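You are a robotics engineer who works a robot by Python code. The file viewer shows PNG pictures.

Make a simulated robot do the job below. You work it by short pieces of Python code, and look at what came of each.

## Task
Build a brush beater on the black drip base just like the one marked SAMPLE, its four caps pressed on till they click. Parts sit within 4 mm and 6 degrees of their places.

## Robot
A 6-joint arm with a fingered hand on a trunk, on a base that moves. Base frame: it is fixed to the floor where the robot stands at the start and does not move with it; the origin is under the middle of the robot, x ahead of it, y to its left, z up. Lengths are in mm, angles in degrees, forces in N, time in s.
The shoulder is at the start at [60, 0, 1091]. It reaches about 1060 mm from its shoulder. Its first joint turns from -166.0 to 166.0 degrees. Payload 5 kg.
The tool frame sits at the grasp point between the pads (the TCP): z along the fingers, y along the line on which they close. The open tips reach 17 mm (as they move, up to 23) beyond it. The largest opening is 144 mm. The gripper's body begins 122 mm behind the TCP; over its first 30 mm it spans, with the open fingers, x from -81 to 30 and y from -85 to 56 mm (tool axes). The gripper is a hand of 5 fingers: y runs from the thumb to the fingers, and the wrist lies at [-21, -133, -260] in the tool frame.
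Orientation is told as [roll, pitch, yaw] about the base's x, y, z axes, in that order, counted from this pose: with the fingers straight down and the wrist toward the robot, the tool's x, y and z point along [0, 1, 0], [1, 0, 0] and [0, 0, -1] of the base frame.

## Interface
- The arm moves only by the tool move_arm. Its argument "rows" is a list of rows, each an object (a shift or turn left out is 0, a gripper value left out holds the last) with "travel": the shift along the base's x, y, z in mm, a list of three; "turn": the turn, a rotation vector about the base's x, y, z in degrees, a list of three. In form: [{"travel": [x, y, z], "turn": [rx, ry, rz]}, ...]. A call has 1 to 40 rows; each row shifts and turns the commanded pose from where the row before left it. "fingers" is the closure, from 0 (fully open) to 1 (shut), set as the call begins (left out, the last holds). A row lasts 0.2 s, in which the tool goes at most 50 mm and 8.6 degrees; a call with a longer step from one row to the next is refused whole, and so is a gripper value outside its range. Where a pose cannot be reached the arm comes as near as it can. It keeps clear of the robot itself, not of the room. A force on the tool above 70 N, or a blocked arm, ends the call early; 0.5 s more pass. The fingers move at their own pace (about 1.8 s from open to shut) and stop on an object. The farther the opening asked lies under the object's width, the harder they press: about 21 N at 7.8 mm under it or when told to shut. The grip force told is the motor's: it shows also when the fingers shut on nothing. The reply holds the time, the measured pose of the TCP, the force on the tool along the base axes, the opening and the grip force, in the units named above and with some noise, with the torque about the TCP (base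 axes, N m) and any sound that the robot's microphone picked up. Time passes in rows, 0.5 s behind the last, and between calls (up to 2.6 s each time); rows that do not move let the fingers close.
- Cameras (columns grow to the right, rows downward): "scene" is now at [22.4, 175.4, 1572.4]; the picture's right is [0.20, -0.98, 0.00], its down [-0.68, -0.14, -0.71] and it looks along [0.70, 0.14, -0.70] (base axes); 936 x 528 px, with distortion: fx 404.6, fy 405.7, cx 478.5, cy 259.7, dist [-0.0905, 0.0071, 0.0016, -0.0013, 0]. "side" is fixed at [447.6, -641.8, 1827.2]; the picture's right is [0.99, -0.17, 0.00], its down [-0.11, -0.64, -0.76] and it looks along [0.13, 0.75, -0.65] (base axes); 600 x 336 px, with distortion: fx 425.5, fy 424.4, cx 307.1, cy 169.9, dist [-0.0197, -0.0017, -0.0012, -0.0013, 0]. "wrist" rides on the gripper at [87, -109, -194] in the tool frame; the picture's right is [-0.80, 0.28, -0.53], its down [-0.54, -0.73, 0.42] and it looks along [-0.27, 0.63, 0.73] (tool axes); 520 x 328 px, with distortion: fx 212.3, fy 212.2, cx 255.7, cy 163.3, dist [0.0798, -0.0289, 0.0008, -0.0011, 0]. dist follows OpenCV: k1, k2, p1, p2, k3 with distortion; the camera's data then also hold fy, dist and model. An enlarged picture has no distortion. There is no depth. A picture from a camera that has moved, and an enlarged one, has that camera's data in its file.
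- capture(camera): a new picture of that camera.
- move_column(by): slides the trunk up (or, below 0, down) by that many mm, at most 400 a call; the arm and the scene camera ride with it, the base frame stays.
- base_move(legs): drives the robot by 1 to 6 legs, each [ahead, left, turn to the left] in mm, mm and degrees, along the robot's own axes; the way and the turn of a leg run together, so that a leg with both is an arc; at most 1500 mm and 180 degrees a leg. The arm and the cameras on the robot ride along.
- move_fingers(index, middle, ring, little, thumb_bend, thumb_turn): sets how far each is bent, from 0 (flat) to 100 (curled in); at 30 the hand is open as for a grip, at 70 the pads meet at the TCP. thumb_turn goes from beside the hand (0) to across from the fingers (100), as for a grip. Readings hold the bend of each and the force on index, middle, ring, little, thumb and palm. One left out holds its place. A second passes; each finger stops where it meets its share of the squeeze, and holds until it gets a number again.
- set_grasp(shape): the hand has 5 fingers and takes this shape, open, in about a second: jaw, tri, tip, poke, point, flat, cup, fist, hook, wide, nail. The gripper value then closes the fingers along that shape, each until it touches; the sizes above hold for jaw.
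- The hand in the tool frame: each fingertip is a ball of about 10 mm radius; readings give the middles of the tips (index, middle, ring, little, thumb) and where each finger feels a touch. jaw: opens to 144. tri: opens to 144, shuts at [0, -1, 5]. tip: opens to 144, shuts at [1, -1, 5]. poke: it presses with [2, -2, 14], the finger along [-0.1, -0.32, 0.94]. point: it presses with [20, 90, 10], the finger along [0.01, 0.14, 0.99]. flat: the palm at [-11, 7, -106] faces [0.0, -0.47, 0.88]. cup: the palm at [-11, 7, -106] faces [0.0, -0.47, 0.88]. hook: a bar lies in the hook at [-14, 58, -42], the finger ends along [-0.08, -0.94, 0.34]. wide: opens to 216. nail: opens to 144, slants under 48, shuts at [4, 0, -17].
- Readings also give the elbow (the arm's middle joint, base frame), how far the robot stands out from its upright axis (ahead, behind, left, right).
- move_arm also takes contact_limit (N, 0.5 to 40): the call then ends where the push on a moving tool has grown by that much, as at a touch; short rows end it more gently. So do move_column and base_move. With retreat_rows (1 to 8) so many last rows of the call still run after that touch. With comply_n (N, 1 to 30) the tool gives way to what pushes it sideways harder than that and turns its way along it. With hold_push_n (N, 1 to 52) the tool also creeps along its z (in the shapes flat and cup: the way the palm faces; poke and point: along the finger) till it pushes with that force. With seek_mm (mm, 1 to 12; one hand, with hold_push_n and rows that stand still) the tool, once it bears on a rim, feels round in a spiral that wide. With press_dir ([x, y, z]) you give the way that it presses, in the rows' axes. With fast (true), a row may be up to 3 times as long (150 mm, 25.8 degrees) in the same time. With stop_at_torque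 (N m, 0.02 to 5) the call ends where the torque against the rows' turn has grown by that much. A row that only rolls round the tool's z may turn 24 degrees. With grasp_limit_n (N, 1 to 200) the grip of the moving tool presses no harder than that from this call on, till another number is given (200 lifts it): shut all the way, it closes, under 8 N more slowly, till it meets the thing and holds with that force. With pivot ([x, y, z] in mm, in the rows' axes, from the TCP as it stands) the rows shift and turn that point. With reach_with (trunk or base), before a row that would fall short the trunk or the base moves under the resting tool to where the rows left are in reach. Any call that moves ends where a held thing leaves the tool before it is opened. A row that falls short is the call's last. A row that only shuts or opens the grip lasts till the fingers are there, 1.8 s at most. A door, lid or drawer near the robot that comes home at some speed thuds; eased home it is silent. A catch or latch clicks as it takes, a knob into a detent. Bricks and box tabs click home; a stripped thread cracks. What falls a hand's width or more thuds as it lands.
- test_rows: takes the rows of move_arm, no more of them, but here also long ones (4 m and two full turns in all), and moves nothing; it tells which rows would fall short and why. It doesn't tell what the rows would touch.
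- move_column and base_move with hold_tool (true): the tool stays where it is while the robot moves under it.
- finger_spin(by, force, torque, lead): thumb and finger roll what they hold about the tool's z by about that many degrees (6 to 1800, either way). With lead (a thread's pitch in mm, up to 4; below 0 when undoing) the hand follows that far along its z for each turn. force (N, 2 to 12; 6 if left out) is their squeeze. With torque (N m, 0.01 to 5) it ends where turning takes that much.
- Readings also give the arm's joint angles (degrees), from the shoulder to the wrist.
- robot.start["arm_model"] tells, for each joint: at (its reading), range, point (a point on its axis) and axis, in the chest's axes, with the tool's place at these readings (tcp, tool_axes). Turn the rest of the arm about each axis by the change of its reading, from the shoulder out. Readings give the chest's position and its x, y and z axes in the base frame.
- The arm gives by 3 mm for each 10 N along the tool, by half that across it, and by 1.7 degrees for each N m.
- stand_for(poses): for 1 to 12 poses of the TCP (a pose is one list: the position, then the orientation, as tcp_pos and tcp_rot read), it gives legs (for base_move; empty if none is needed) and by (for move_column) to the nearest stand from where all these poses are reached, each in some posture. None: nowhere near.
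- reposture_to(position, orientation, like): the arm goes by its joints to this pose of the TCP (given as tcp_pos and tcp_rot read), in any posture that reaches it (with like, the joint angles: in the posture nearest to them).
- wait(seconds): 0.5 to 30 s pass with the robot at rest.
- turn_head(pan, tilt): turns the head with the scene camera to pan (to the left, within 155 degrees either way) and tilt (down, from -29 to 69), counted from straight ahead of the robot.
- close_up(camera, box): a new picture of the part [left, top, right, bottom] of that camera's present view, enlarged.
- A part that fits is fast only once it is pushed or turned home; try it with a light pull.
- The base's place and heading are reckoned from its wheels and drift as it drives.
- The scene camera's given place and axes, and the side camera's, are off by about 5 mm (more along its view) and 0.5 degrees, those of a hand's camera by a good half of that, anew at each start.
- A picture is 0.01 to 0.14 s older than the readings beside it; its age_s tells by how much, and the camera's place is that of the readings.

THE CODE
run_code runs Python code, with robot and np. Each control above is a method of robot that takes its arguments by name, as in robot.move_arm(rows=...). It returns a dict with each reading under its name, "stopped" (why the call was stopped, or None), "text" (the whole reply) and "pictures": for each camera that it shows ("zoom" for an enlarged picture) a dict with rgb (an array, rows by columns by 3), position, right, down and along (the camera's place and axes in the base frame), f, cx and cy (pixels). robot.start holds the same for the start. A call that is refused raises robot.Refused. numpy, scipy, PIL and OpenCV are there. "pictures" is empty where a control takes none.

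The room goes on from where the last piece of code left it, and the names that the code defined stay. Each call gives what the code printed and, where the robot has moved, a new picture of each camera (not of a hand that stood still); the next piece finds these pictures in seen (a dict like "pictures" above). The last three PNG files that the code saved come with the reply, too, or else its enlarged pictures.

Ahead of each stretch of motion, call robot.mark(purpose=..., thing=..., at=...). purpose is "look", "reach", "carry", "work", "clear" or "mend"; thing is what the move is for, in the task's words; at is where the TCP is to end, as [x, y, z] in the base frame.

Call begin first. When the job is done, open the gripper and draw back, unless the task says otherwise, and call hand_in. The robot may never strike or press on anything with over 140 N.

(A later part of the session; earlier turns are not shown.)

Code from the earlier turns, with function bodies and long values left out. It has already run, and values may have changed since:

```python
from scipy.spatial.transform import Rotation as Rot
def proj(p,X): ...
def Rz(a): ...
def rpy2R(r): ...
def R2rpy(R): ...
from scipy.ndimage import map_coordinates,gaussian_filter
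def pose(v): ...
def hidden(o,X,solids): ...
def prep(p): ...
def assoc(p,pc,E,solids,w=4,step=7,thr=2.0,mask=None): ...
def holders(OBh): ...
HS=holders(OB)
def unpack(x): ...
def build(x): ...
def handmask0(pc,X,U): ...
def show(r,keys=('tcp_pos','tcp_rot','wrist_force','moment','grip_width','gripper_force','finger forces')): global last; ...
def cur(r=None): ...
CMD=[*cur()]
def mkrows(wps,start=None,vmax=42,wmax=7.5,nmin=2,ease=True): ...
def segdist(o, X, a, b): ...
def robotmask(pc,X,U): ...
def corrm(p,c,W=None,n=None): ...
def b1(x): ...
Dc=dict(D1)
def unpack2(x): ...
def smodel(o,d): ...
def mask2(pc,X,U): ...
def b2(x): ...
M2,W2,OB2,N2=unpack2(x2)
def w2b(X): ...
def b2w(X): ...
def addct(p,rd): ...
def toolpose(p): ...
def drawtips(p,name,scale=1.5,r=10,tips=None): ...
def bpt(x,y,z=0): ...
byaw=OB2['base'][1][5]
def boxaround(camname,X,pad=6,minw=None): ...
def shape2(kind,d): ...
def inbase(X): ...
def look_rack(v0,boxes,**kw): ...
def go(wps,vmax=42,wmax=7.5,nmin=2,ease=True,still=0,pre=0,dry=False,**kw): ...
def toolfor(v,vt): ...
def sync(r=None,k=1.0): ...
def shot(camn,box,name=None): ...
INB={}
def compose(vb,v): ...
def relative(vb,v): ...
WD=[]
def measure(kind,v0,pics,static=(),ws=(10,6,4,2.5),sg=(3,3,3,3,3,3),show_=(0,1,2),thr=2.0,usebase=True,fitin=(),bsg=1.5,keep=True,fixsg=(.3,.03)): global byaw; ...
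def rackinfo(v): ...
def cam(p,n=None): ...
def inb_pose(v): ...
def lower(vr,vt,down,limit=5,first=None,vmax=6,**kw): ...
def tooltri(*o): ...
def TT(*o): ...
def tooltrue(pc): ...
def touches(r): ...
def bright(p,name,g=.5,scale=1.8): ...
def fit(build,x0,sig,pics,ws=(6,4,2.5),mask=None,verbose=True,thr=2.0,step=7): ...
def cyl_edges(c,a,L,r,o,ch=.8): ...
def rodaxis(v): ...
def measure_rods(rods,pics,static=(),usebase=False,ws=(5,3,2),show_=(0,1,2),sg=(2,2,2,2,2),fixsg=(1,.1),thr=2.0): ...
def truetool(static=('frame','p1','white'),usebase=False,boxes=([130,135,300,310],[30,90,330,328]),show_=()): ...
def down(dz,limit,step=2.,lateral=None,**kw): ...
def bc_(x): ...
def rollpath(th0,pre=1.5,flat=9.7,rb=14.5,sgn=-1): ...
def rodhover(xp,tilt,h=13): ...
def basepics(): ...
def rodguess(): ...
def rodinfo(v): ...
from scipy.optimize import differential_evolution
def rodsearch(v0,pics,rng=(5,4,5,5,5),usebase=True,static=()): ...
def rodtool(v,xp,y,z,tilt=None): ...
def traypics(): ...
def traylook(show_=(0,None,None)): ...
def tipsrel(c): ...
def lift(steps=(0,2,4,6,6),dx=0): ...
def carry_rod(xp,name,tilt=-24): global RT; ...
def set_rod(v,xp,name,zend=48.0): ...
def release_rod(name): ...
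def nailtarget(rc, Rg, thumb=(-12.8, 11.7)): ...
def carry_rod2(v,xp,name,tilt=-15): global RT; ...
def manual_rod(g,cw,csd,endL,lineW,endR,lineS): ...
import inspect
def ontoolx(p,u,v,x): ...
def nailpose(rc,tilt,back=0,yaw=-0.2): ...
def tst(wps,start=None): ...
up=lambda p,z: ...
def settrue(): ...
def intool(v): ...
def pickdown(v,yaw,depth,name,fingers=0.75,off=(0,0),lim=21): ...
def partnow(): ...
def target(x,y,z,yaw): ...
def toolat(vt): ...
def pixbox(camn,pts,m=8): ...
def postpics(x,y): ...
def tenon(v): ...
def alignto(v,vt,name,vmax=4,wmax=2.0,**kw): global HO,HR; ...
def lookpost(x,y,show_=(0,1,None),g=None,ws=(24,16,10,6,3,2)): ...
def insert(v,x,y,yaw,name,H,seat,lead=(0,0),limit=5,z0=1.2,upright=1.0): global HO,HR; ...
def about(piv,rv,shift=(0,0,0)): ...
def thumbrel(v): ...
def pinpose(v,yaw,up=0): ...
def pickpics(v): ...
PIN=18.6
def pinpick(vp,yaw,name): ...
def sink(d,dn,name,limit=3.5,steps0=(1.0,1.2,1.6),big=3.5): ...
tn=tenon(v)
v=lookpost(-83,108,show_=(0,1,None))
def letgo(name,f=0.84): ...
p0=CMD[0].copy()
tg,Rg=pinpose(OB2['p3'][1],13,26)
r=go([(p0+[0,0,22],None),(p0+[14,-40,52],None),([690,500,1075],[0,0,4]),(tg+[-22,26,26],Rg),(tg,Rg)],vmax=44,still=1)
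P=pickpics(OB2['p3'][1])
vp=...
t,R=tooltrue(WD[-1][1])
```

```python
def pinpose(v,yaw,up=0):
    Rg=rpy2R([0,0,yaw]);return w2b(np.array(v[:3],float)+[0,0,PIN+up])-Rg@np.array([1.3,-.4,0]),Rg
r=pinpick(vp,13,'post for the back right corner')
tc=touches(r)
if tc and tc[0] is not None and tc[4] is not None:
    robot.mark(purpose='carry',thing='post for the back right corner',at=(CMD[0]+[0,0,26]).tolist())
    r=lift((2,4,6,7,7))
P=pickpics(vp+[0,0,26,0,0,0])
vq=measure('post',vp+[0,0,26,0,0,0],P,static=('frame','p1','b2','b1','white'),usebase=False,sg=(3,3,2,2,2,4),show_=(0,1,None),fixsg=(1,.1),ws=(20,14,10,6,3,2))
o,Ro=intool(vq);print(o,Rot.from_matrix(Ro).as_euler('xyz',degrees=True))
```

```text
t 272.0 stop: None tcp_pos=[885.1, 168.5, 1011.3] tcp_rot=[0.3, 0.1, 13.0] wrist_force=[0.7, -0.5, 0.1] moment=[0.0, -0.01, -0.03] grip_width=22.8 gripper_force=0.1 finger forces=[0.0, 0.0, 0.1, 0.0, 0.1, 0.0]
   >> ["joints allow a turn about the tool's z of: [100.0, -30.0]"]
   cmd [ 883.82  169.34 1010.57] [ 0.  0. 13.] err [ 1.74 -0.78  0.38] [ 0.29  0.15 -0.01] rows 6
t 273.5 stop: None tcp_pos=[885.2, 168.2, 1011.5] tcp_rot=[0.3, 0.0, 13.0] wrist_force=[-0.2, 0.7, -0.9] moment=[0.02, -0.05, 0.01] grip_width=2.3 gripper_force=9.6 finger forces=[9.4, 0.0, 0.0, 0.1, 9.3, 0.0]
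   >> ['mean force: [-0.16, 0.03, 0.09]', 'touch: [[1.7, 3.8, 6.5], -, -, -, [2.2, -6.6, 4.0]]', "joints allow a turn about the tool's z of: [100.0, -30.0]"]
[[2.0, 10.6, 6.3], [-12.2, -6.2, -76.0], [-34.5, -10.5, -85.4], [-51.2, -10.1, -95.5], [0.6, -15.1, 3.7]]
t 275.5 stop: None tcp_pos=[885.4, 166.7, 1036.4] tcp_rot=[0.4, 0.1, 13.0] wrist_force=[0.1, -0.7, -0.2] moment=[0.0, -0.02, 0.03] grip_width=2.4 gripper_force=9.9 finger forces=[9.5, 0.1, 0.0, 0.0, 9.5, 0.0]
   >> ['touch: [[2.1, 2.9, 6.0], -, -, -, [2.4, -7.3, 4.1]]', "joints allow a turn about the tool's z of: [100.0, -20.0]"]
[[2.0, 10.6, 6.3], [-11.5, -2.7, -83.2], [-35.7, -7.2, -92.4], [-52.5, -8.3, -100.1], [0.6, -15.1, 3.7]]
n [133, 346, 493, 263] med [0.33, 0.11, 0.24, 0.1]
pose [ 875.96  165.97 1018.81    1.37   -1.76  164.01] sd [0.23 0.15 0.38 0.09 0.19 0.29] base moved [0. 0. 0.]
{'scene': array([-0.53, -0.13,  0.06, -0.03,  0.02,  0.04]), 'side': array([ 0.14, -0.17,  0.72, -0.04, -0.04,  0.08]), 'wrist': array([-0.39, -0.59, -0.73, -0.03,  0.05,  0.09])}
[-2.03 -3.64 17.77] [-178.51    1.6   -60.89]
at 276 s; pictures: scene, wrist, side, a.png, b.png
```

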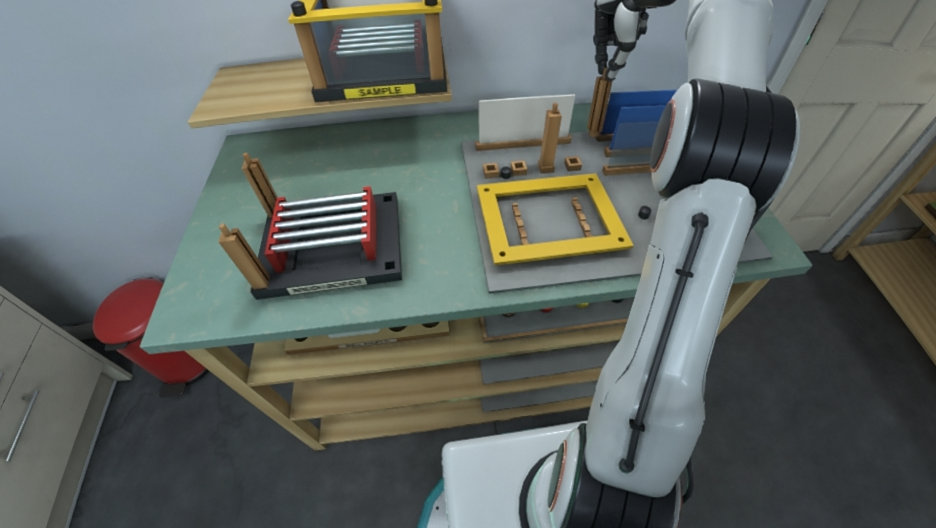

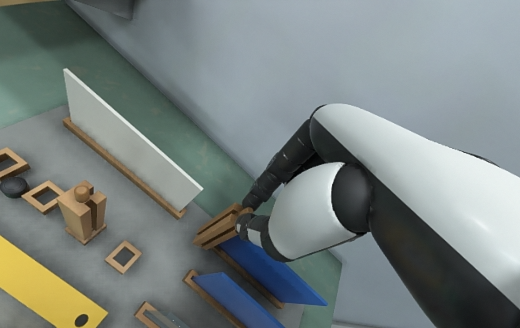

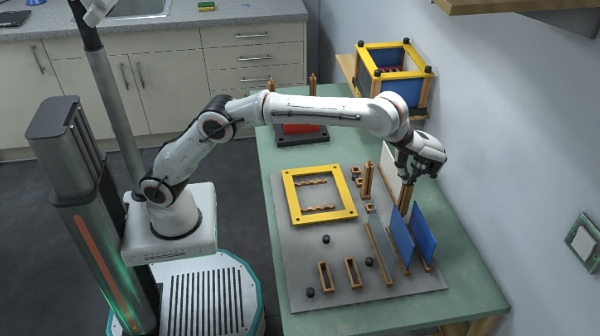

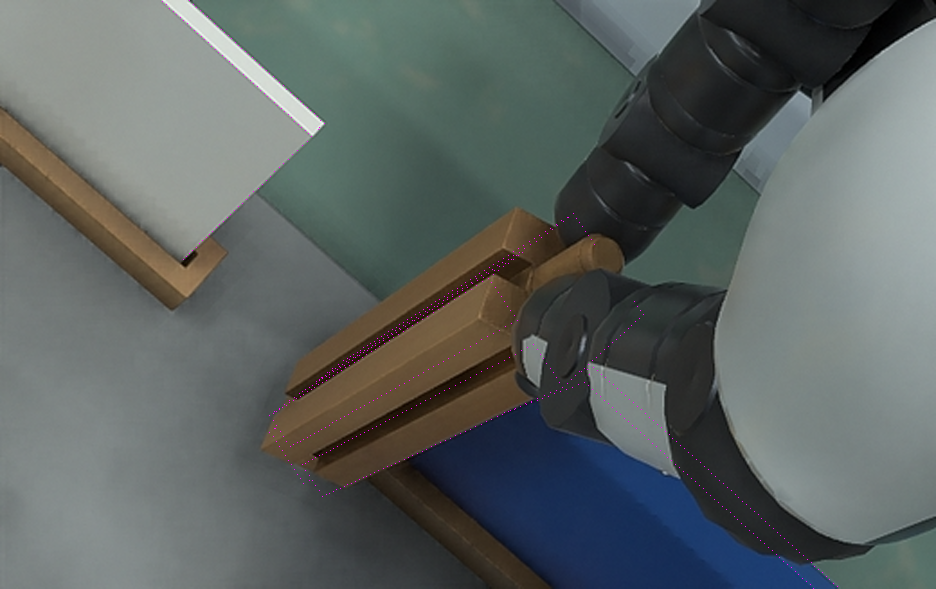

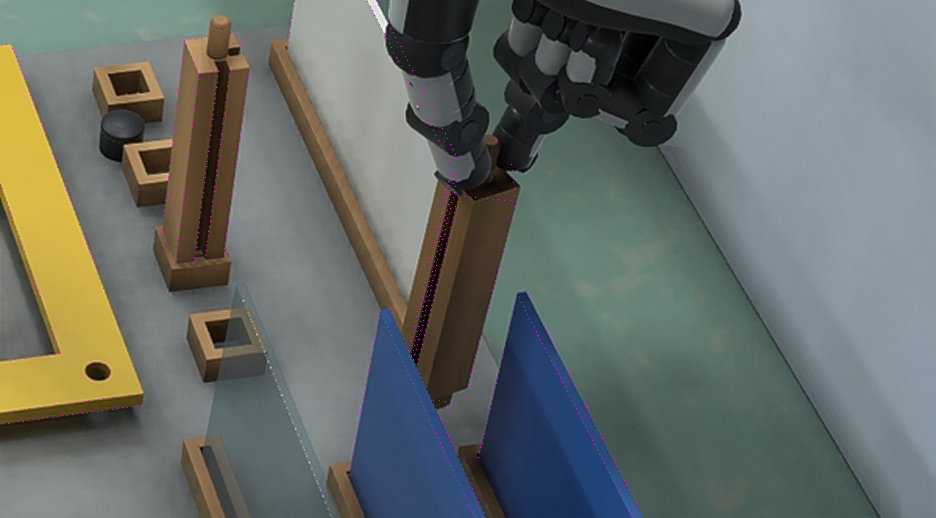

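```python
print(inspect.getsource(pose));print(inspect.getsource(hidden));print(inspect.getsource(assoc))
def partsearch(kind,v0,pics,rng=(3,3,2,4,4,6),static=(),usebase=True,npt=260,maxiter=50):
    st={k:OB2[k] for k in static}
    if usebase:
        st['base']=OB2['base'];st.update({k:(v[0],inb_pose(v[1])) for k,v in INB.items()})
    Es,Ss=smodel(st,Dc);cs=sorted({p['cam'] for p in pics});e,s=shape2(kind,Dc);t0,R0=pose(v0);Sall=Ss+HS+[(t0,R0,s)]
    def b(x): return Es,Sall,[cam(p,x[6*cs.index(p['cam']):][:6]) for p in pics]
    csg=sum([([2]*3+[.2]*3) if c=='wrist' else ([1]*3+[.1]*3) for c in cs],[])
    x,_=fit(b,np.zeros(6*len(cs)),csg,pics,ws=(10,5,2.5),mask=robotmask,verbose=False);cams=b(x)[2]
    L=np.linalg.norm(e[:,1]-e[:,0],axis=1);n=np.maximum(1,np.rint(L/L.sum()*npt*2)).astype(int)
    idx=np.repeat(np.arange(len(e)),n);tt=np.concatenate([(np.arange(k)+.5)/k for k in n]);X0=e[idx,0]+(e[idx,1]-e[idx,0])*tt[:,None];D0=(e[idx,1]-e[idx,0])/L[idx,None]
    dat=[]
    for p,c in zip(pics,cams):
        g=gaussian_filter(prep(p),(1.1,1.1,0));gy,gx=np.gradient(g,axis=(0,1));X=X0@R0.T+t0;U=proj(c,X);H,W=g.shape[:2]
        ok=~robotmask(c,X,U)&~hidden(np.array(c['position']),X,Sall)&(U[:,0]>5)&(U[:,0]<W-5)&(U[:,1]>5)&(U[:,1]<H-5)
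        if ok.sum()>3: dat.append((c,gx,gy,X0[ok],D0[ok],H,W))
    def score(v):
        t,R=pose(v);sc=0
        for c,gx,gy,X,D,H,W in dat:
            U=proj(c,X@R.T+t);d=proj(c,(X+D)@R.T+t)-U;d/=np.linalg.norm(d,axis=1)[:,None]+1e-9
            u=np.clip(np.rint(U[:,0]).astype(int),0,W-1);w=np.clip(np.rint(U[:,1]).astype(int),0,H-1)
            m=np.linalg.norm(gx[w,u]*(-d[:,1:2])+gy[w,u]*d[:,0:1],axis=1);sc+=np.tanh(m/6).sum()
        return -sc
    so=differential_evolution(score,[(a-b_,a+b_) for a,b_ in zip(v0,rng)],maxiter=maxiter,popsize=16,seed=1,polish=False,tol=1e-4)
    print('search',so.x,round(so.fun,1),sum(len(d[3]) for d in dat));return so.x
ST=('frame','p1','b2','b1','white')
g=partsearch('post',vp+[0,0,26,0,0,0],P,rng=(4,4,3,4,4,8),static=ST,usebase=False)
vq=measure('post',g,P,static=ST,usebase=False,sg=(2,2,2,2,2,2),show_=(0,1,None),fixsg=(1,.1),ws=(8,5,3,2))
o,Ro=intool(vq);print(o,Rot.from_matrix(Ro).as_euler('xyz',degrees=True))
```

```text
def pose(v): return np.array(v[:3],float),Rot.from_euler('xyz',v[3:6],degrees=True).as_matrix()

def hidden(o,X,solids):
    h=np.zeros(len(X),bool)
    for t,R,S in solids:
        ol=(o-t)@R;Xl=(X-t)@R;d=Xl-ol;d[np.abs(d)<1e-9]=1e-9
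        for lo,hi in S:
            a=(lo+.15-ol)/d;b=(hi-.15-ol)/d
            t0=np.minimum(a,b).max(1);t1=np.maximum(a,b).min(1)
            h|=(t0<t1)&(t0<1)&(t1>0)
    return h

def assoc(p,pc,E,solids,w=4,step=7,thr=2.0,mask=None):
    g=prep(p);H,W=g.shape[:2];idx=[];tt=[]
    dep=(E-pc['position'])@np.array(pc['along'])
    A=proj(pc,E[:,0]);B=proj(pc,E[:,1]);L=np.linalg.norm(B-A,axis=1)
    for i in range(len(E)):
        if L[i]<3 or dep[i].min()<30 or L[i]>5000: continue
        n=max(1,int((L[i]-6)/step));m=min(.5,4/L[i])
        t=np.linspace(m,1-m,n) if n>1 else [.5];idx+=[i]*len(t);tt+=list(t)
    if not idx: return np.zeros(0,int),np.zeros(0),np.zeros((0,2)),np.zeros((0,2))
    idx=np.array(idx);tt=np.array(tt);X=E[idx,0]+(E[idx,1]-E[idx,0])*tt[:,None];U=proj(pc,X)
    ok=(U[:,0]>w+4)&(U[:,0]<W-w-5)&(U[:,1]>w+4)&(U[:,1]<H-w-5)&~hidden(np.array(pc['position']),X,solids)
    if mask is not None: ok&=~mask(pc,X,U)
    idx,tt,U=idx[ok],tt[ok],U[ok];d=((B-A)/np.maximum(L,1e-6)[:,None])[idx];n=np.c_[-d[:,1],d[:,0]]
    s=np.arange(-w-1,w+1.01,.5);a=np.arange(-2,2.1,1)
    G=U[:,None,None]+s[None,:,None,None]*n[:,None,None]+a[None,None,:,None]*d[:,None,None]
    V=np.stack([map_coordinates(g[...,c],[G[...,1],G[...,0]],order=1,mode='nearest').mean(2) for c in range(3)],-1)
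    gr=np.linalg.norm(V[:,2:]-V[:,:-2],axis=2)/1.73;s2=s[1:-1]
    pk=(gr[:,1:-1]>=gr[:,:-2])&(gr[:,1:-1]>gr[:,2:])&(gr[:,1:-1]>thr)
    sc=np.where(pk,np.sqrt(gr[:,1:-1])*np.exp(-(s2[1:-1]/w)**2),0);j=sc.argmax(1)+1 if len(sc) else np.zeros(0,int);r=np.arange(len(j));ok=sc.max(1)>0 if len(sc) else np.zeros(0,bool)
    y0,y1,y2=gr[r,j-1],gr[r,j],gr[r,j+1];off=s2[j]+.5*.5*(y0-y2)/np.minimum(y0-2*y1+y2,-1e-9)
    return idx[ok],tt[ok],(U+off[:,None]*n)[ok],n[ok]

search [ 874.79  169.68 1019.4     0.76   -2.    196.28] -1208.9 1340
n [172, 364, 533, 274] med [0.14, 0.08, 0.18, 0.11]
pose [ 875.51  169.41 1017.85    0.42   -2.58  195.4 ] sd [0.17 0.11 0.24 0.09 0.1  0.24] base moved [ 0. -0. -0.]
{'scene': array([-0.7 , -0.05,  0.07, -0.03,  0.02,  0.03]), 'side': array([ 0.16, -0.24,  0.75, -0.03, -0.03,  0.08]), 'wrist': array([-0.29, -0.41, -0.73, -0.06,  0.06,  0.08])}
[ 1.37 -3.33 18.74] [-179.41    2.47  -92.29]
at 276 s; pictures: a.png, b.png
```

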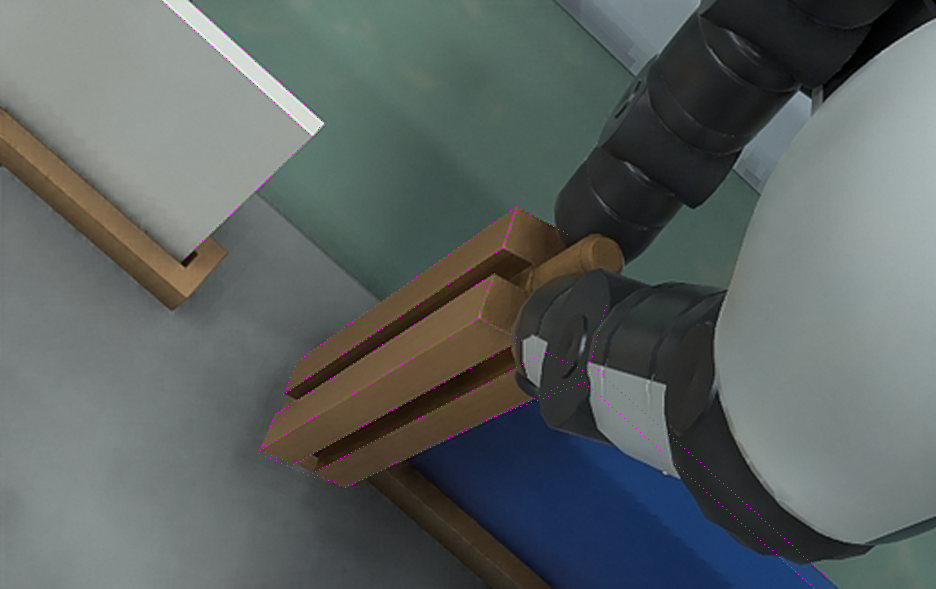

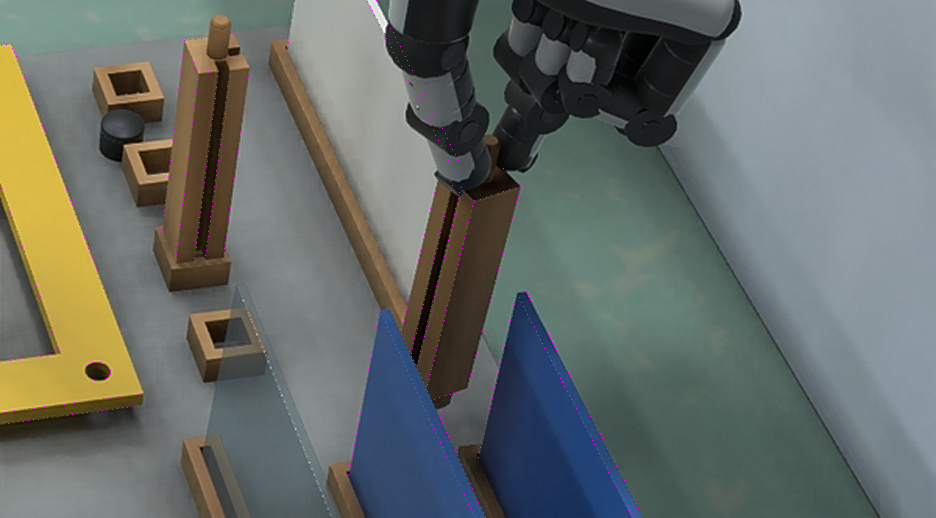

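```python
def lookpost(x,y,show_=(0,1,None),g=None,search=False):
    P=postpics(x,y);g=partnow() if g is None else g
    if search: g=partsearch('post',g,P,rng=(3,3,2.5,3,3,5))
    v=measure('post',g,P,sg=(2,2,2,2,2,2),show_=show_,fixsg=(1,.1),bsg=.1,fitin='all',ws=(8,5,3,2) if search else (16,10,6,3,2))
    print('rel',relative(OB2['base'][1],v),'tenon',tenon(v));o,Ro=intool(v);print('in tool',o,Rot.from_matrix(Ro).as_euler('xyz',degrees=True));return v
HO,HR=intool(vq);settrue();del OB2['p3']
vt=target(83,-108,140.5,180);tg,Rg=toolat(vt);p0=CMD[0].copy();print(tg,R2rpy(Rg))
robot.mark(purpose='carry',thing='post for the back right corner',at=tg.tolist())
wp=[([840,200,1050],[0,0,12]),([768,224,1056],[0,-.5,9]),([730,305,1058],[0,-1,6]),([734,500,1058],Rg),(tg+[0,-6,16],Rg),(tg,Rg)]
r=go(wp,vmax=36,still=2);print(r['fingertips'],r['joint angles'])
v=lookpost(83,-108,show_=(0,1,2),search=True)
```

```text
[ 743.18  624.48 1034.61] [ 0.69 -2.45 -0.99]
t 280.2 stop: None tcp_pos=[745.3, 625.0, 1034.0] tcp_rot=[0.7, -2.8, -1.0] wrist_force=[0.0, -0.2, -0.3] moment=[-0.01, -0.02, 0.01] grip_width=2.9 gripper_force=9.6 finger forces=[9.4, 0.1, 0.0, 0.0, 9.4, 0.0]
   >> ['mean force: [0.3, -0.16, -0.61]', 'touch: [[3.1, 2.7, 6.2], -, -, -, [1.8, -6.5, 3.7]]', "joints allow a turn about the tool's z of: [90.0, -130.0]"]
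   cmd [ 743.18  624.48 1034.61] [ 0.69 -2.45 -0.99] err [ 2.    0.48 -0.52] [ 0.01 -0.33 -0.  ] rows 20
[[2.0, 10.6, 6.3], [-11.5, -2.7, -83.2], [-36.6, -5.8, -93.8], [-52.5, -8.3, -100.1], [0.6, -15.1, 3.7]] [-28.0, 2.7, 0.0, 93.4, -38.9, 58.4, 23.5]
search [ 738.44  627.71 1016.92   -0.09   -0.68 -179.54] -1273.9 1461
n [383, 349, 430, 378, 387] med [0.16, 0.25, 0.3, 0.36, 0.23]
pose [ 738.16  627.8  1015.94   -0.03   -0.63 -179.01] sd [0.17 0.16 0.14 0.06 0.08 0.12] base moved [-0.02 -0.01 -0.01]
{'scene': array([ 0.87,  0.36, -1.02, -0.05, -0.08,  0.04]), 'side': array([ 0.62,  1.02, -0.4 ,  0.01,  0.08, -0.03]), 'wrist': array([ 0.76,  0.01, -0.85, -0.2 , -0.02, -0.04])}
rel [  85.6  -106.81  140.77   -0.03   -0.63  179.66] tenon [  84.11 -106.74    4.98]
in tool [ 1.45 -3.5  17.5 ] [-179.62    3.43  -91.98]
at 280 s; pictures: scene, wrist, side, a.png, b.png, c.png
```

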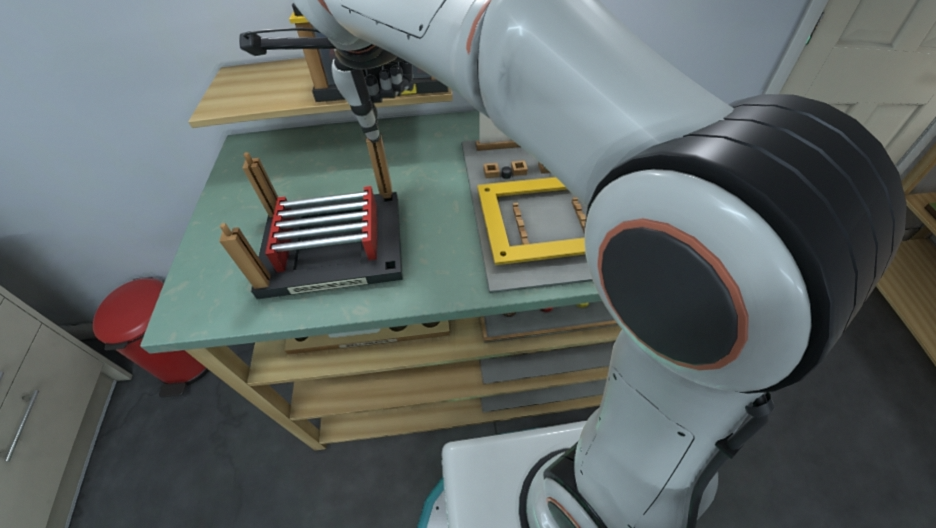

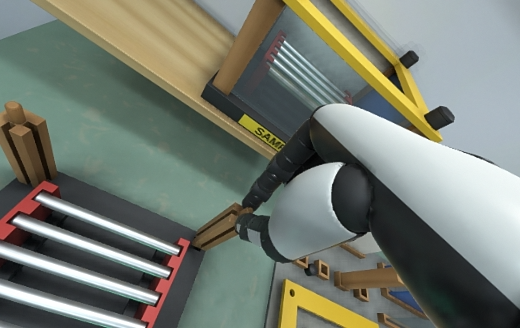

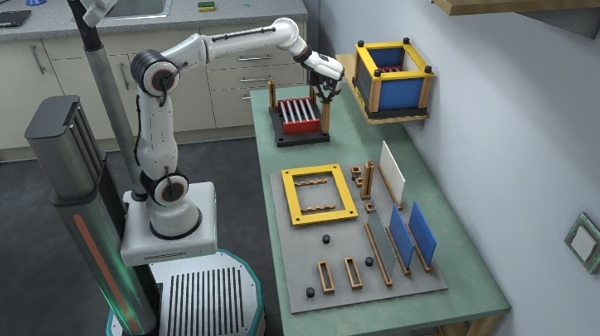

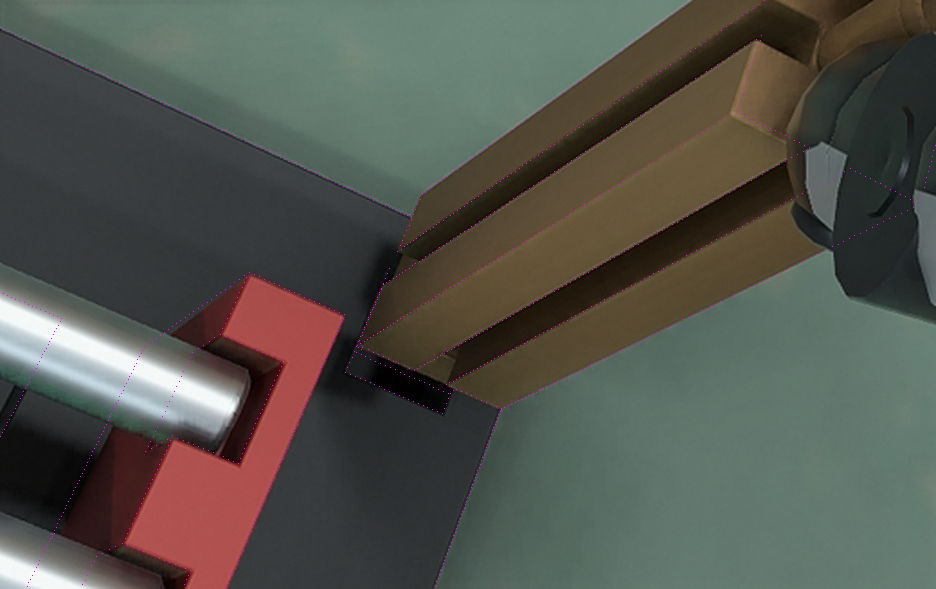

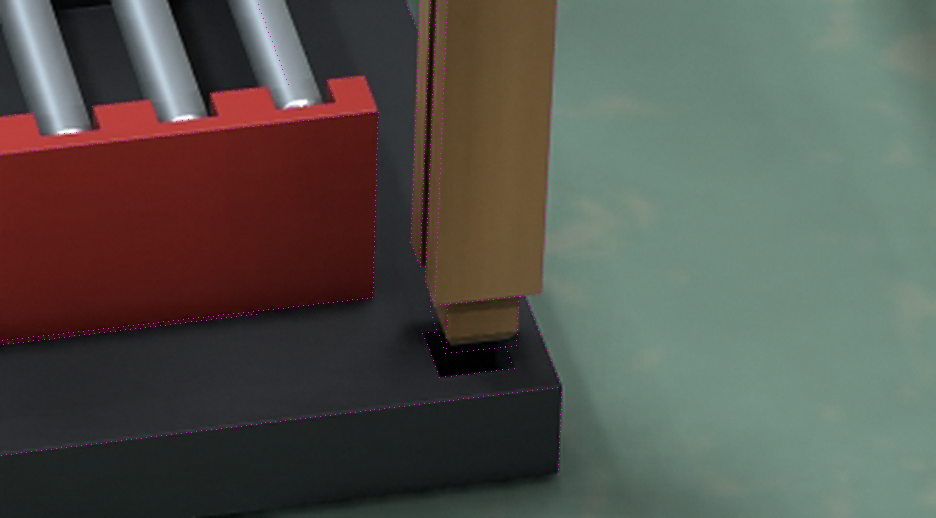

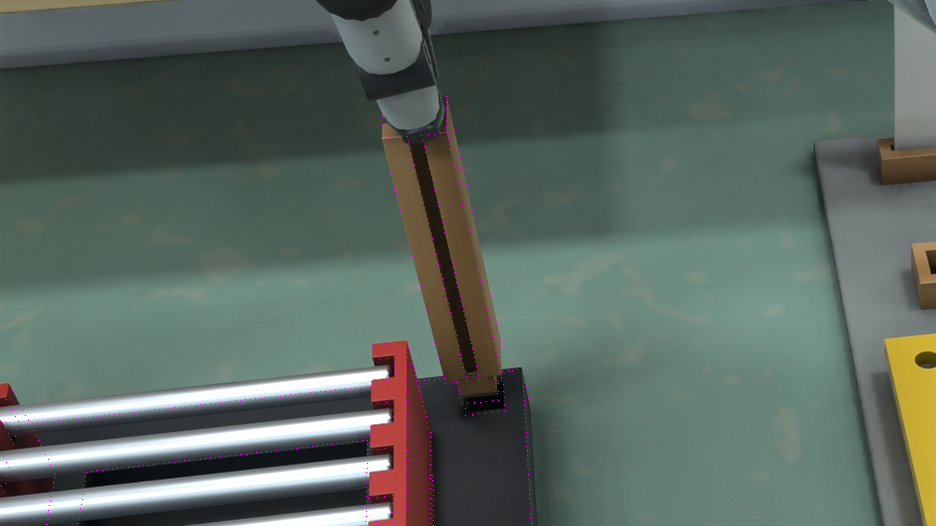

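```python
def shift(d,name,still=1):
    settrue();d=Rz(byaw)@np.array(d,float);robot.mark(purpose='carry',thing=name,at=(CMD[0]+d).tolist())
    return go([(CMD[0]+d,None)],vmax=3,ease=False,still=still,nmin=1)
tn=tenon(v);r=shift([82.85-tn[0],-108-tn[1],1.8-tn[2]],'post for the back right corner')
v=lookpost(83,-108,show_=(0,1,None))
```

```text
t 280.9 stop: None tcp_pos=[743.6, 621.2, 1031.0] tcp_rot=[0.7, -2.8, -1.0] wrist_force=[0.0, 0.7, -0.2] moment=[0.02, -0.01, 0.03] grip_width=2.9 gripper_force=10.1 finger forces=[9.4, 0.0, 0.0, 0.0, 9.5, 0.1]
   >> ['touch: [[2.7, 3.5, 5.6], -, -, -, [2.2, -7.2, 4.0]]', "joints allow a turn about the tool's z of: [90.0, -130.0]"]
   cmd [ 744.61  624.4  1030.49] [ 0.51 -2.78 -1.01] err [-1.03 -3.13  0.82] [ 0.18 -0.01 -0.01] rows 3
n [391, 355, 421, 377, 385] med [0.16, 0.26, 0.23, 0.38, 0.25]
pose [ 737.5   625.64 1012.7    -0.23   -0.76 -179.1 ] sd [0.16 0.15 0.17 0.06 0.07 0.12] base moved [-0.02 -0.02 -0.  ]
{'scene': array([ 0.85,  0.5 , -0.78, -0.05, -0.07,  0.01]), 'side': array([ 0.4 ,  1.15, -0.47,  0.01,  0.07, -0.04]), 'wrist': array([ 1.59,  1.18, -1.21, -0.17,  0.02,  0.06])}
rel [  84.92 -108.93  137.53   -0.23   -0.76  179.58] tenon [  83.13 -108.38    1.74]
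in tool [ 1.42 -3.49 17.72] [-179.82    3.52  -91.87]
at 281 s; pictures: scene, wrist, side, a.png, b.png
```

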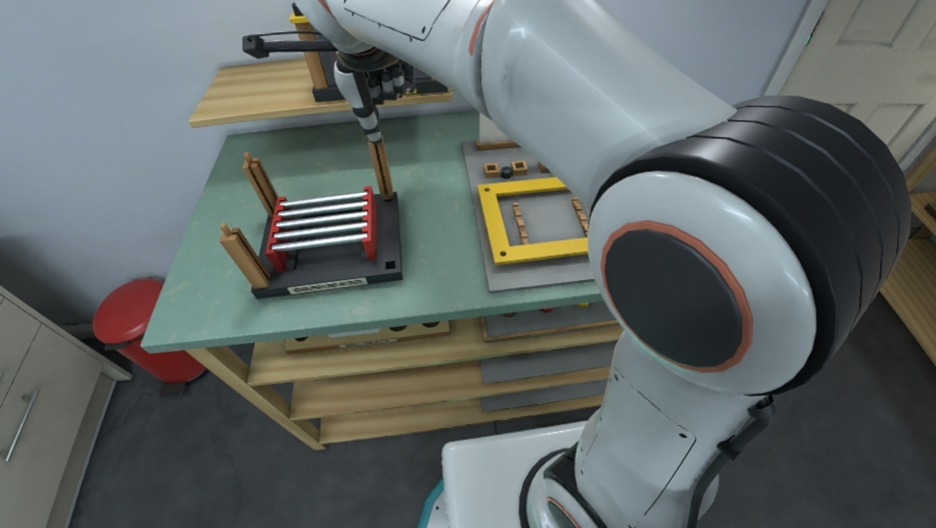

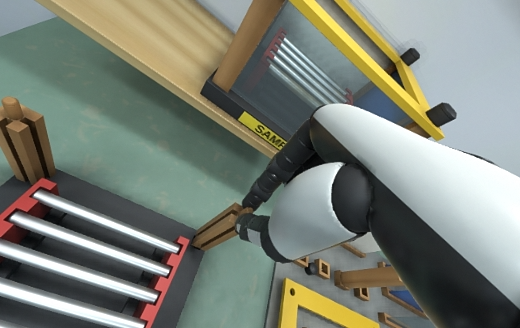

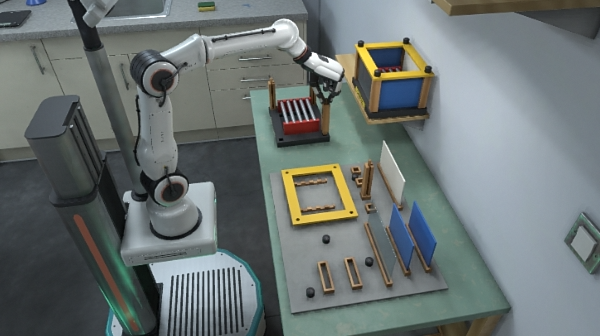

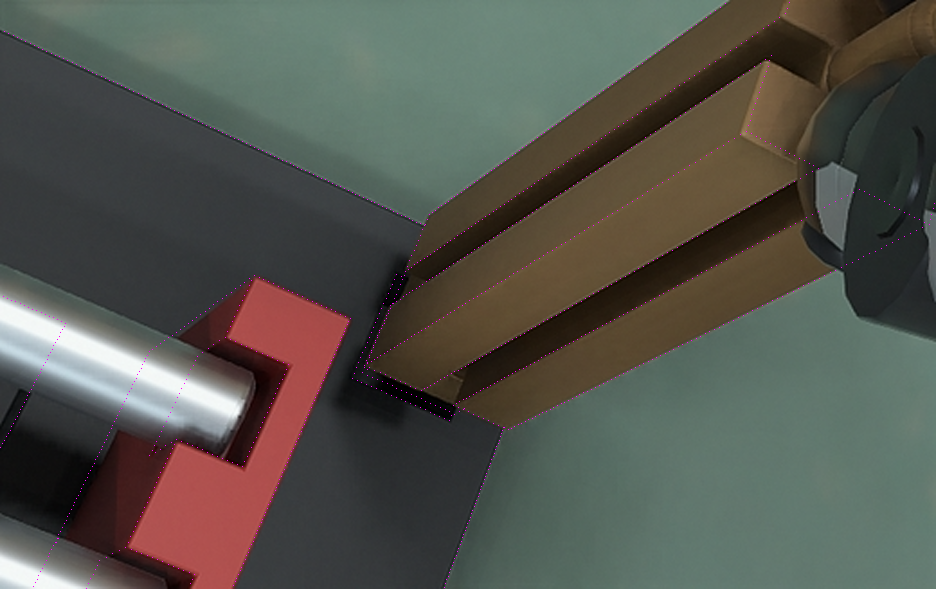

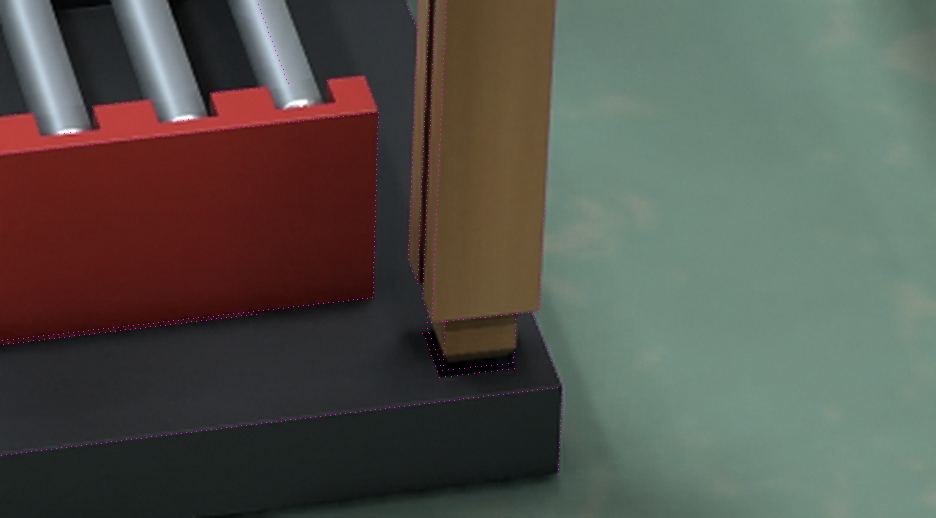

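```python
tn=tenon(v)
r=sink([82.7-tn[0],-108-tn[1],0],tn[2]+16.0,'post for the back right corner')
v=lookpost(83,-108,show_=(0,1,None))
```

```text
t 283.2 stop: None tcp_pos=[742.5, 622.3, 1014.6] tcp_rot=[0.7, -2.8, -1.0] wrist_force=[0.8, 0.2, 0.0] moment=[0.0, 0.0, 0.0] grip_width=2.9 gripper_force=10.0 finger forces=[9.4, 0.1, 0.0, 0.1, 9.4, 0.1]
   >> ['touch: [[2.8, 2.6, 6.4], -, -, -, [2.2, -7.0, 4.6]]', "joints allow a turn about the tool's z of: [90.0, -130.0]"]
sank 16.61772894434546 of 17.742640110388948 [2.0, 10.6, 6.3] [0.6, -15.1, 3.7]
n [365, 366, 408, 385, 359] med [0.15, 0.26, 0.24, 0.41, 0.28]
pose [ 736.48  625.78  995.5    -0.21   -0.59 -179.07] sd [0.15 0.15 0.14 0.06 0.06 0.12] base moved [-0.01 -0.02 -0.01]
{'scene': array([ 0.54,  0.39, -0.55, -0.04, -0.07,  0.01]), 'side': array([ 0.61,  1.13, -0.49,  0.01,  0.06, -0.03]), 'wrist': array([ 1.53,  0.42, -0.15, -0.21,  0.04, -0.04])}
rel [  83.93 -108.74  120.34   -0.21   -0.59  179.61] tenon [  82.54 -108.22  -15.46]
in tool [ 1.51 -3.54 17.81] [-179.82    3.35  -91.93]
at 283 s; pictures: scene, wrist, side, a.png, b.png
```

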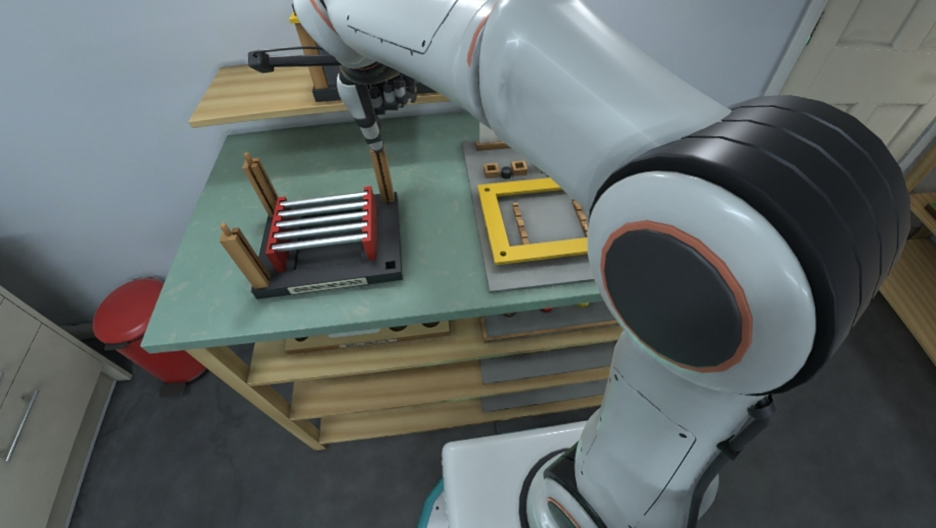

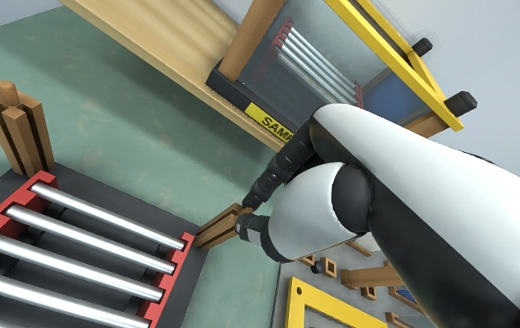

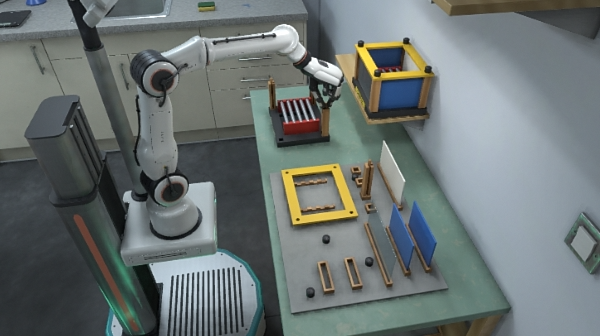

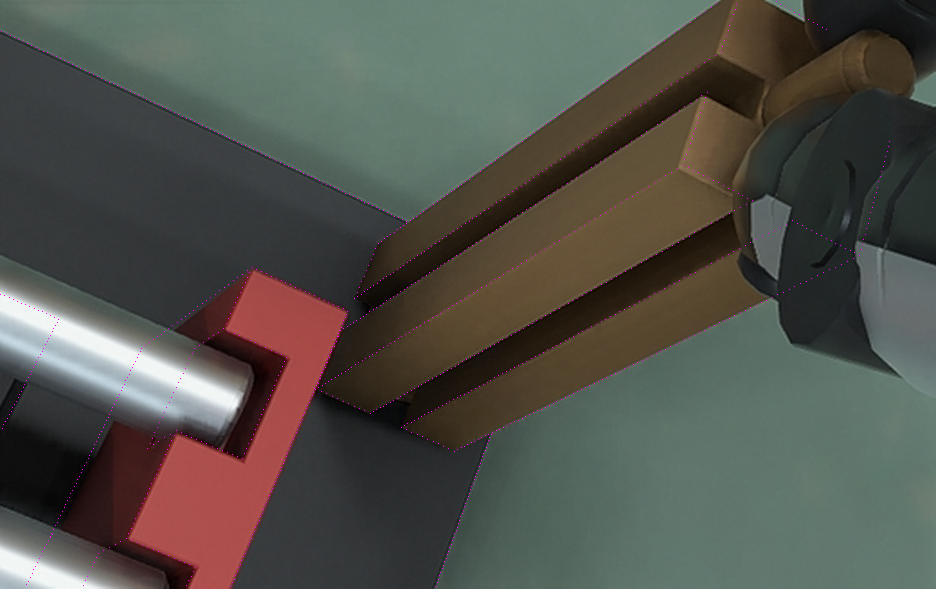

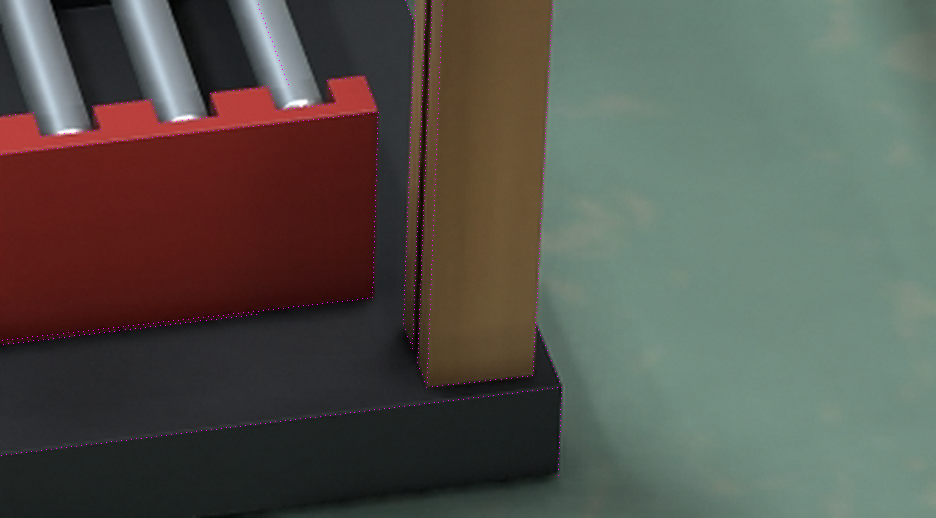

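```python
INB['BR']=('post',[82.9,-108,120.2,0,0,180])
settrue();r=letgo('post for the back right corner')
p0=CMD[0].copy();tg,Rg=pinpose(OB2['p1'][1],-20,26)
robot.mark(purpose='reach',thing='post for the front right corner',at=tg.tolist())
r=go([(p0+[0,0,22],None),(p0+[2,-40,46],None),([770,420,1064],[0,-1,-12]),(tg+[-3,16,16],Rg),(tg,Rg)],vmax=42,still=1);print(r['fingertips'],r['joint angles'])
P=pickpics(OB2['p1'][1]);ST=('frame','b2','b1','white')
vp=measure('post',OB2['p1'][1],P,static=ST,usebase=False,sg=(2,2,1,.3,.3,2),show_=(0,1,None),fixsg=(1,.1),ws=(10,6,3,2))
t,R=tooltrue(WD[-1][1]);print(t,b2w(CMD[0]),R2rpy(R))
```

```text
t 284.9 stop: None tcp_pos=[742.5, 622.4, 1015.0] tcp_rot=[0.7, -2.8, -1.0] wrist_force=[0.0, 0.1, 0.0] moment=[0.0, 0.02, 0.02] grip_width=22.8 gripper_force=0.0 finger forces=[0.0, 0.0, 0.0, 0.0, 0.1, 0.1]
   >> ['mean force: [0.12, 0.01, -0.19]', "joints allow a turn about the tool's z of: [90.0, -130.0]"]
[-0.6, 21.6, 6.4] [-0.2, -22.7, 4.6]
t 288.3 stop: None tcp_pos=[803.9, 289.5, 1037.5] tcp_rot=[0.1, 0.0, -20.1] wrist_force=[-0.1, -0.3, 1.1] moment=[0.0, 0.03, 0.01] grip_width=22.8 gripper_force=0.1 finger forces=[0.1, 0.0, 0.0, 0.0, 0.1, 0.0]
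   >> ["joints allow a turn about the tool's z of: [90.0, -100.0]"]
   cmd [ 804.65  290.71 1037.64] [  0.   0. -20.] err [-0.71 -0.97 -0.3 ] [ 0.03 -0.01 -0.08] rows 12
[[-0.6, 21.6, 6.4], [-12.2, -4.5, -66.8], [-35.3, -9.8, -77.6], [-50.8, -12.5, -87.7], [-0.2, -22.7, 4.6]] [7.8, 6.1, 0.0, 88.0, -25.4, 58.3, 0.8]
n [71, 341, 421, 168] med [0.37, 0.07, 0.16, 0.19]
pose [799.58 292.53 992.96  -0.08   0.05  -0.24] sd [0.16 0.13 0.22 0.09 0.1  0.24] base moved [ 0.  0. -0.]
{'scene': array([-0.07, -0.55,  0.73, -0.01,  0.07,  0.04]), 'side': array([-0.07, -0.22,  0.43, -0.02, -0.03,  0.06]), 'wrist': array([-1.06, -0.64,  0.38, -0.09,  0.08,  0.11])}
[ 798.28  291.02 1037.56] [ 799.34  290.88 1037.46] [ -0.15   0.06 -19.95]
at 288 s; pictures: scene, wrist, side, a.png, b.png
```

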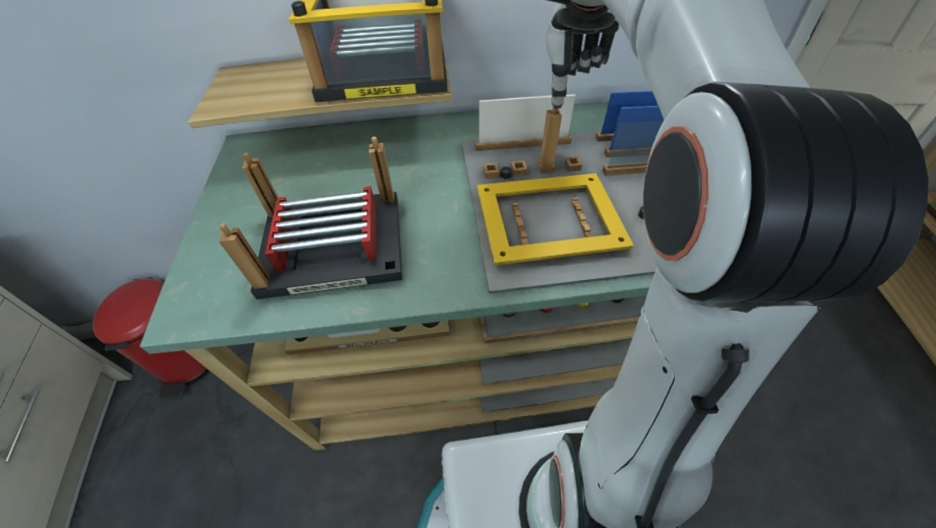

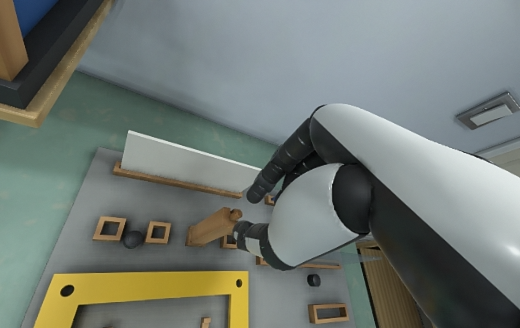

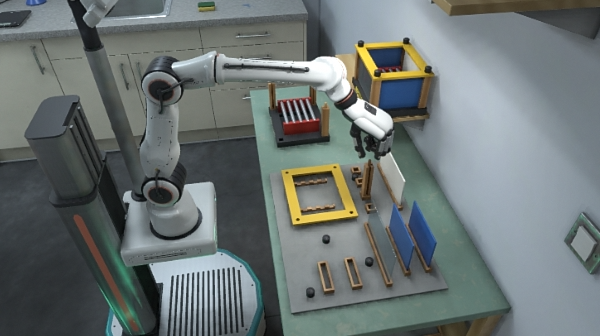

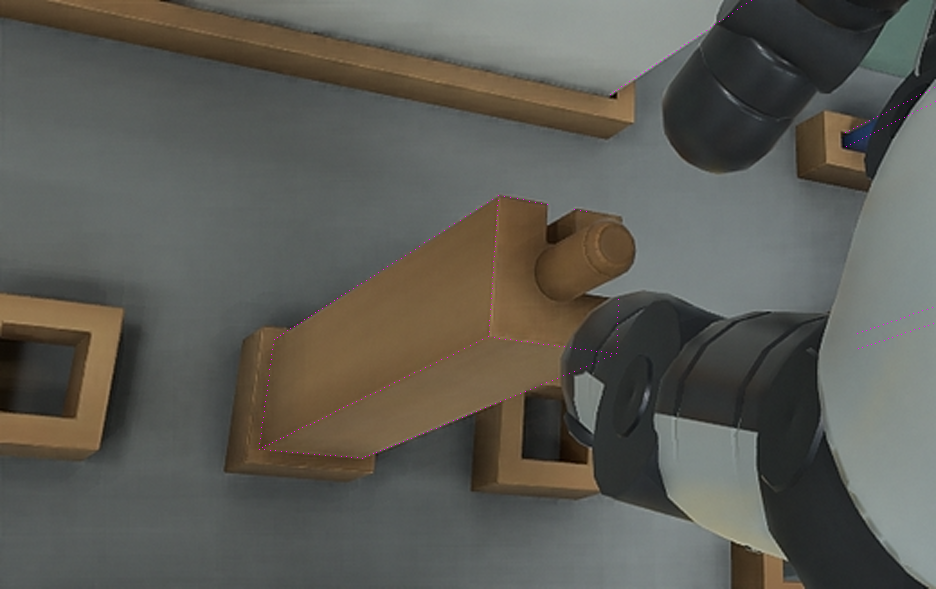

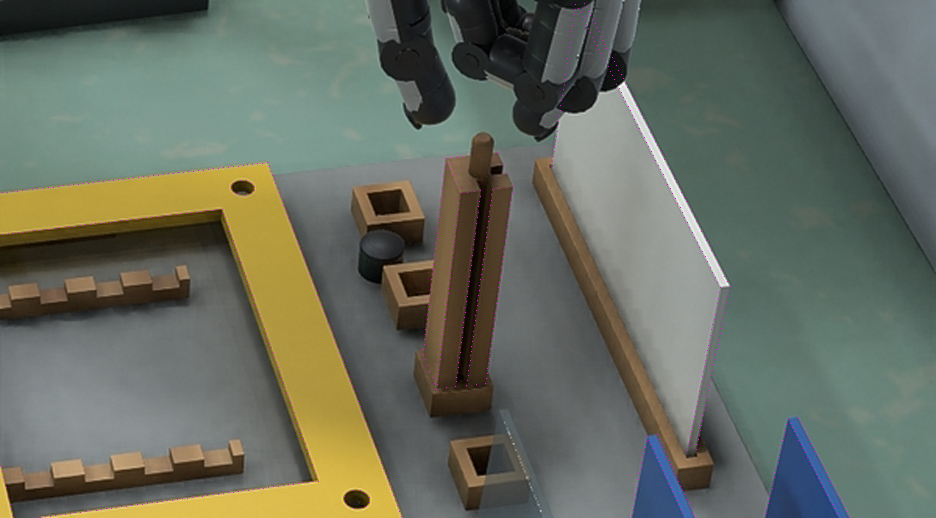

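```python
PIN=18.8
r=pinpick(vp+[-1.0,0,0,0,0,0],-20,'post for the front right corner')
tc=touches(r)
if tc and tc[0] is not None and tc[4] is not None:
    robot.mark(purpose='carry',thing='post for the front right corner',at=(CMD[0]+[0,0,26]).tolist())
    r=lift((2,4,6,7,7))
P=pickpics(vp+[0,0,26,0,0,0])
g=partsearch('post',vp+[0,0,26,0,0,0],P,rng=(4,4,3,4,4,8),static=ST,usebase=False)
vq=measure('post',g,P,static=ST,usebase=False,sg=(2,2,2,2,2,2),show_=(0,1,None),fixsg=(1,.1),ws=(8,5,3,2))
o,Ro=intool(vq);print(o,Rot.from_matrix(Ro).as_euler('xyz',degrees=True))
```

```text
t 289.9 stop: None tcp_pos=[804.3, 289.1, 1011.9] tcp_rot=[0.1, 0.0, -20.1] wrist_force=[-0.8, 0.1, -0.1] moment=[-0.02, -0.03, 0.0] grip_width=22.8 gripper_force=0.0 finger forces=[0.1, 0.1, 0.0, 0.1, 0.1, 0.0]
   >> ["joints allow a turn about the tool's z of: [100.0, -110.0]"]
   cmd [ 803.61  290.71 1011.85] [  0.   0. -20.] err [ 0.42 -1.13  0.06] [ 0.01 -0.06 -0.1 ] rows 6
t 291.4 stop: None tcp_pos=[804.5, 289.5, 1011.8] tcp_rot=[0.1, -0.1, -20.1] wrist_force=[0.8, 0.5, -0.8] moment=[0.02, -0.02, 0.0] grip_width=3.6 gripper_force=9.8 finger forces=[10.2, 0.0, 0.0, 0.0, 9.9, 0.1]
   >> ['mean force: [0.23, -0.1, 0.15]', 'touch: [[2.4, 3.0, 6.7], -, -, -, [0.6, -5.9, 4.4]]', "joints allow a turn about the tool's z of: [100.0, -110.0]"]
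[[2.0, 9.9, 5.6], [-11.4, -6.1, -75.6], [-35.2, -10.6, -85.8], [-50.8, -10.4, -95.1], [-0.2, -14.7, 3.7]]
t 292.9 stop: None tcp_pos=[802.3, 290.4, 1038.0] tcp_rot=[0.1, 0.0, -20.1] wrist_force=[0.5, 0.0, 0.0] moment=[-0.05, 0.05, -0.01] grip_width=4.0 gripper_force=10.4 finger forces=[10.0, 0.0, 0.1, 0.0, 10.0, 0.0]
   >> ['touch: [[1.7, 3.2, 5.3], -, -, -, [0.5, -6.3, 4.3]]', "joints allow a turn about the tool's z of: [90.0, -100.0]"]
[[2.0, 9.9, 5.6], [-12.4, -2.0, -83.9], [-36.1, -7.0, -91.7], [-51.8, -7.5, -99.4], [-0.2, -14.7, 3.7]]
search [ 795.65  293.61 1021.66    0.24   -0.48    0.12] -700.7 827
n [67, 277, 350, 170] med [0.3, 0.09, 0.16, 0.18]
pose [ 796.44  293.68 1020.3     0.2    -0.18    0.66] sd [0.19 0.16 0.25 0.09 0.11 0.25] base moved [ 0. -0.  0.]
{'scene': array([-0.37, -0.47,  0.19, -0.01,  0.03,  0.04]), 'side': array([-0.04, -0.11,  0.35, -0.02, -0.02,  0.05]), 'wrist': array([ 0.15, -0.39, -0.37, -0.21,  0.09,  0.13])}
[ 1.26 -2.51 17.91] [-179.61    0.32   69.35]
at 293 s; pictures: scene, wrist, side, a.png, b.png
```

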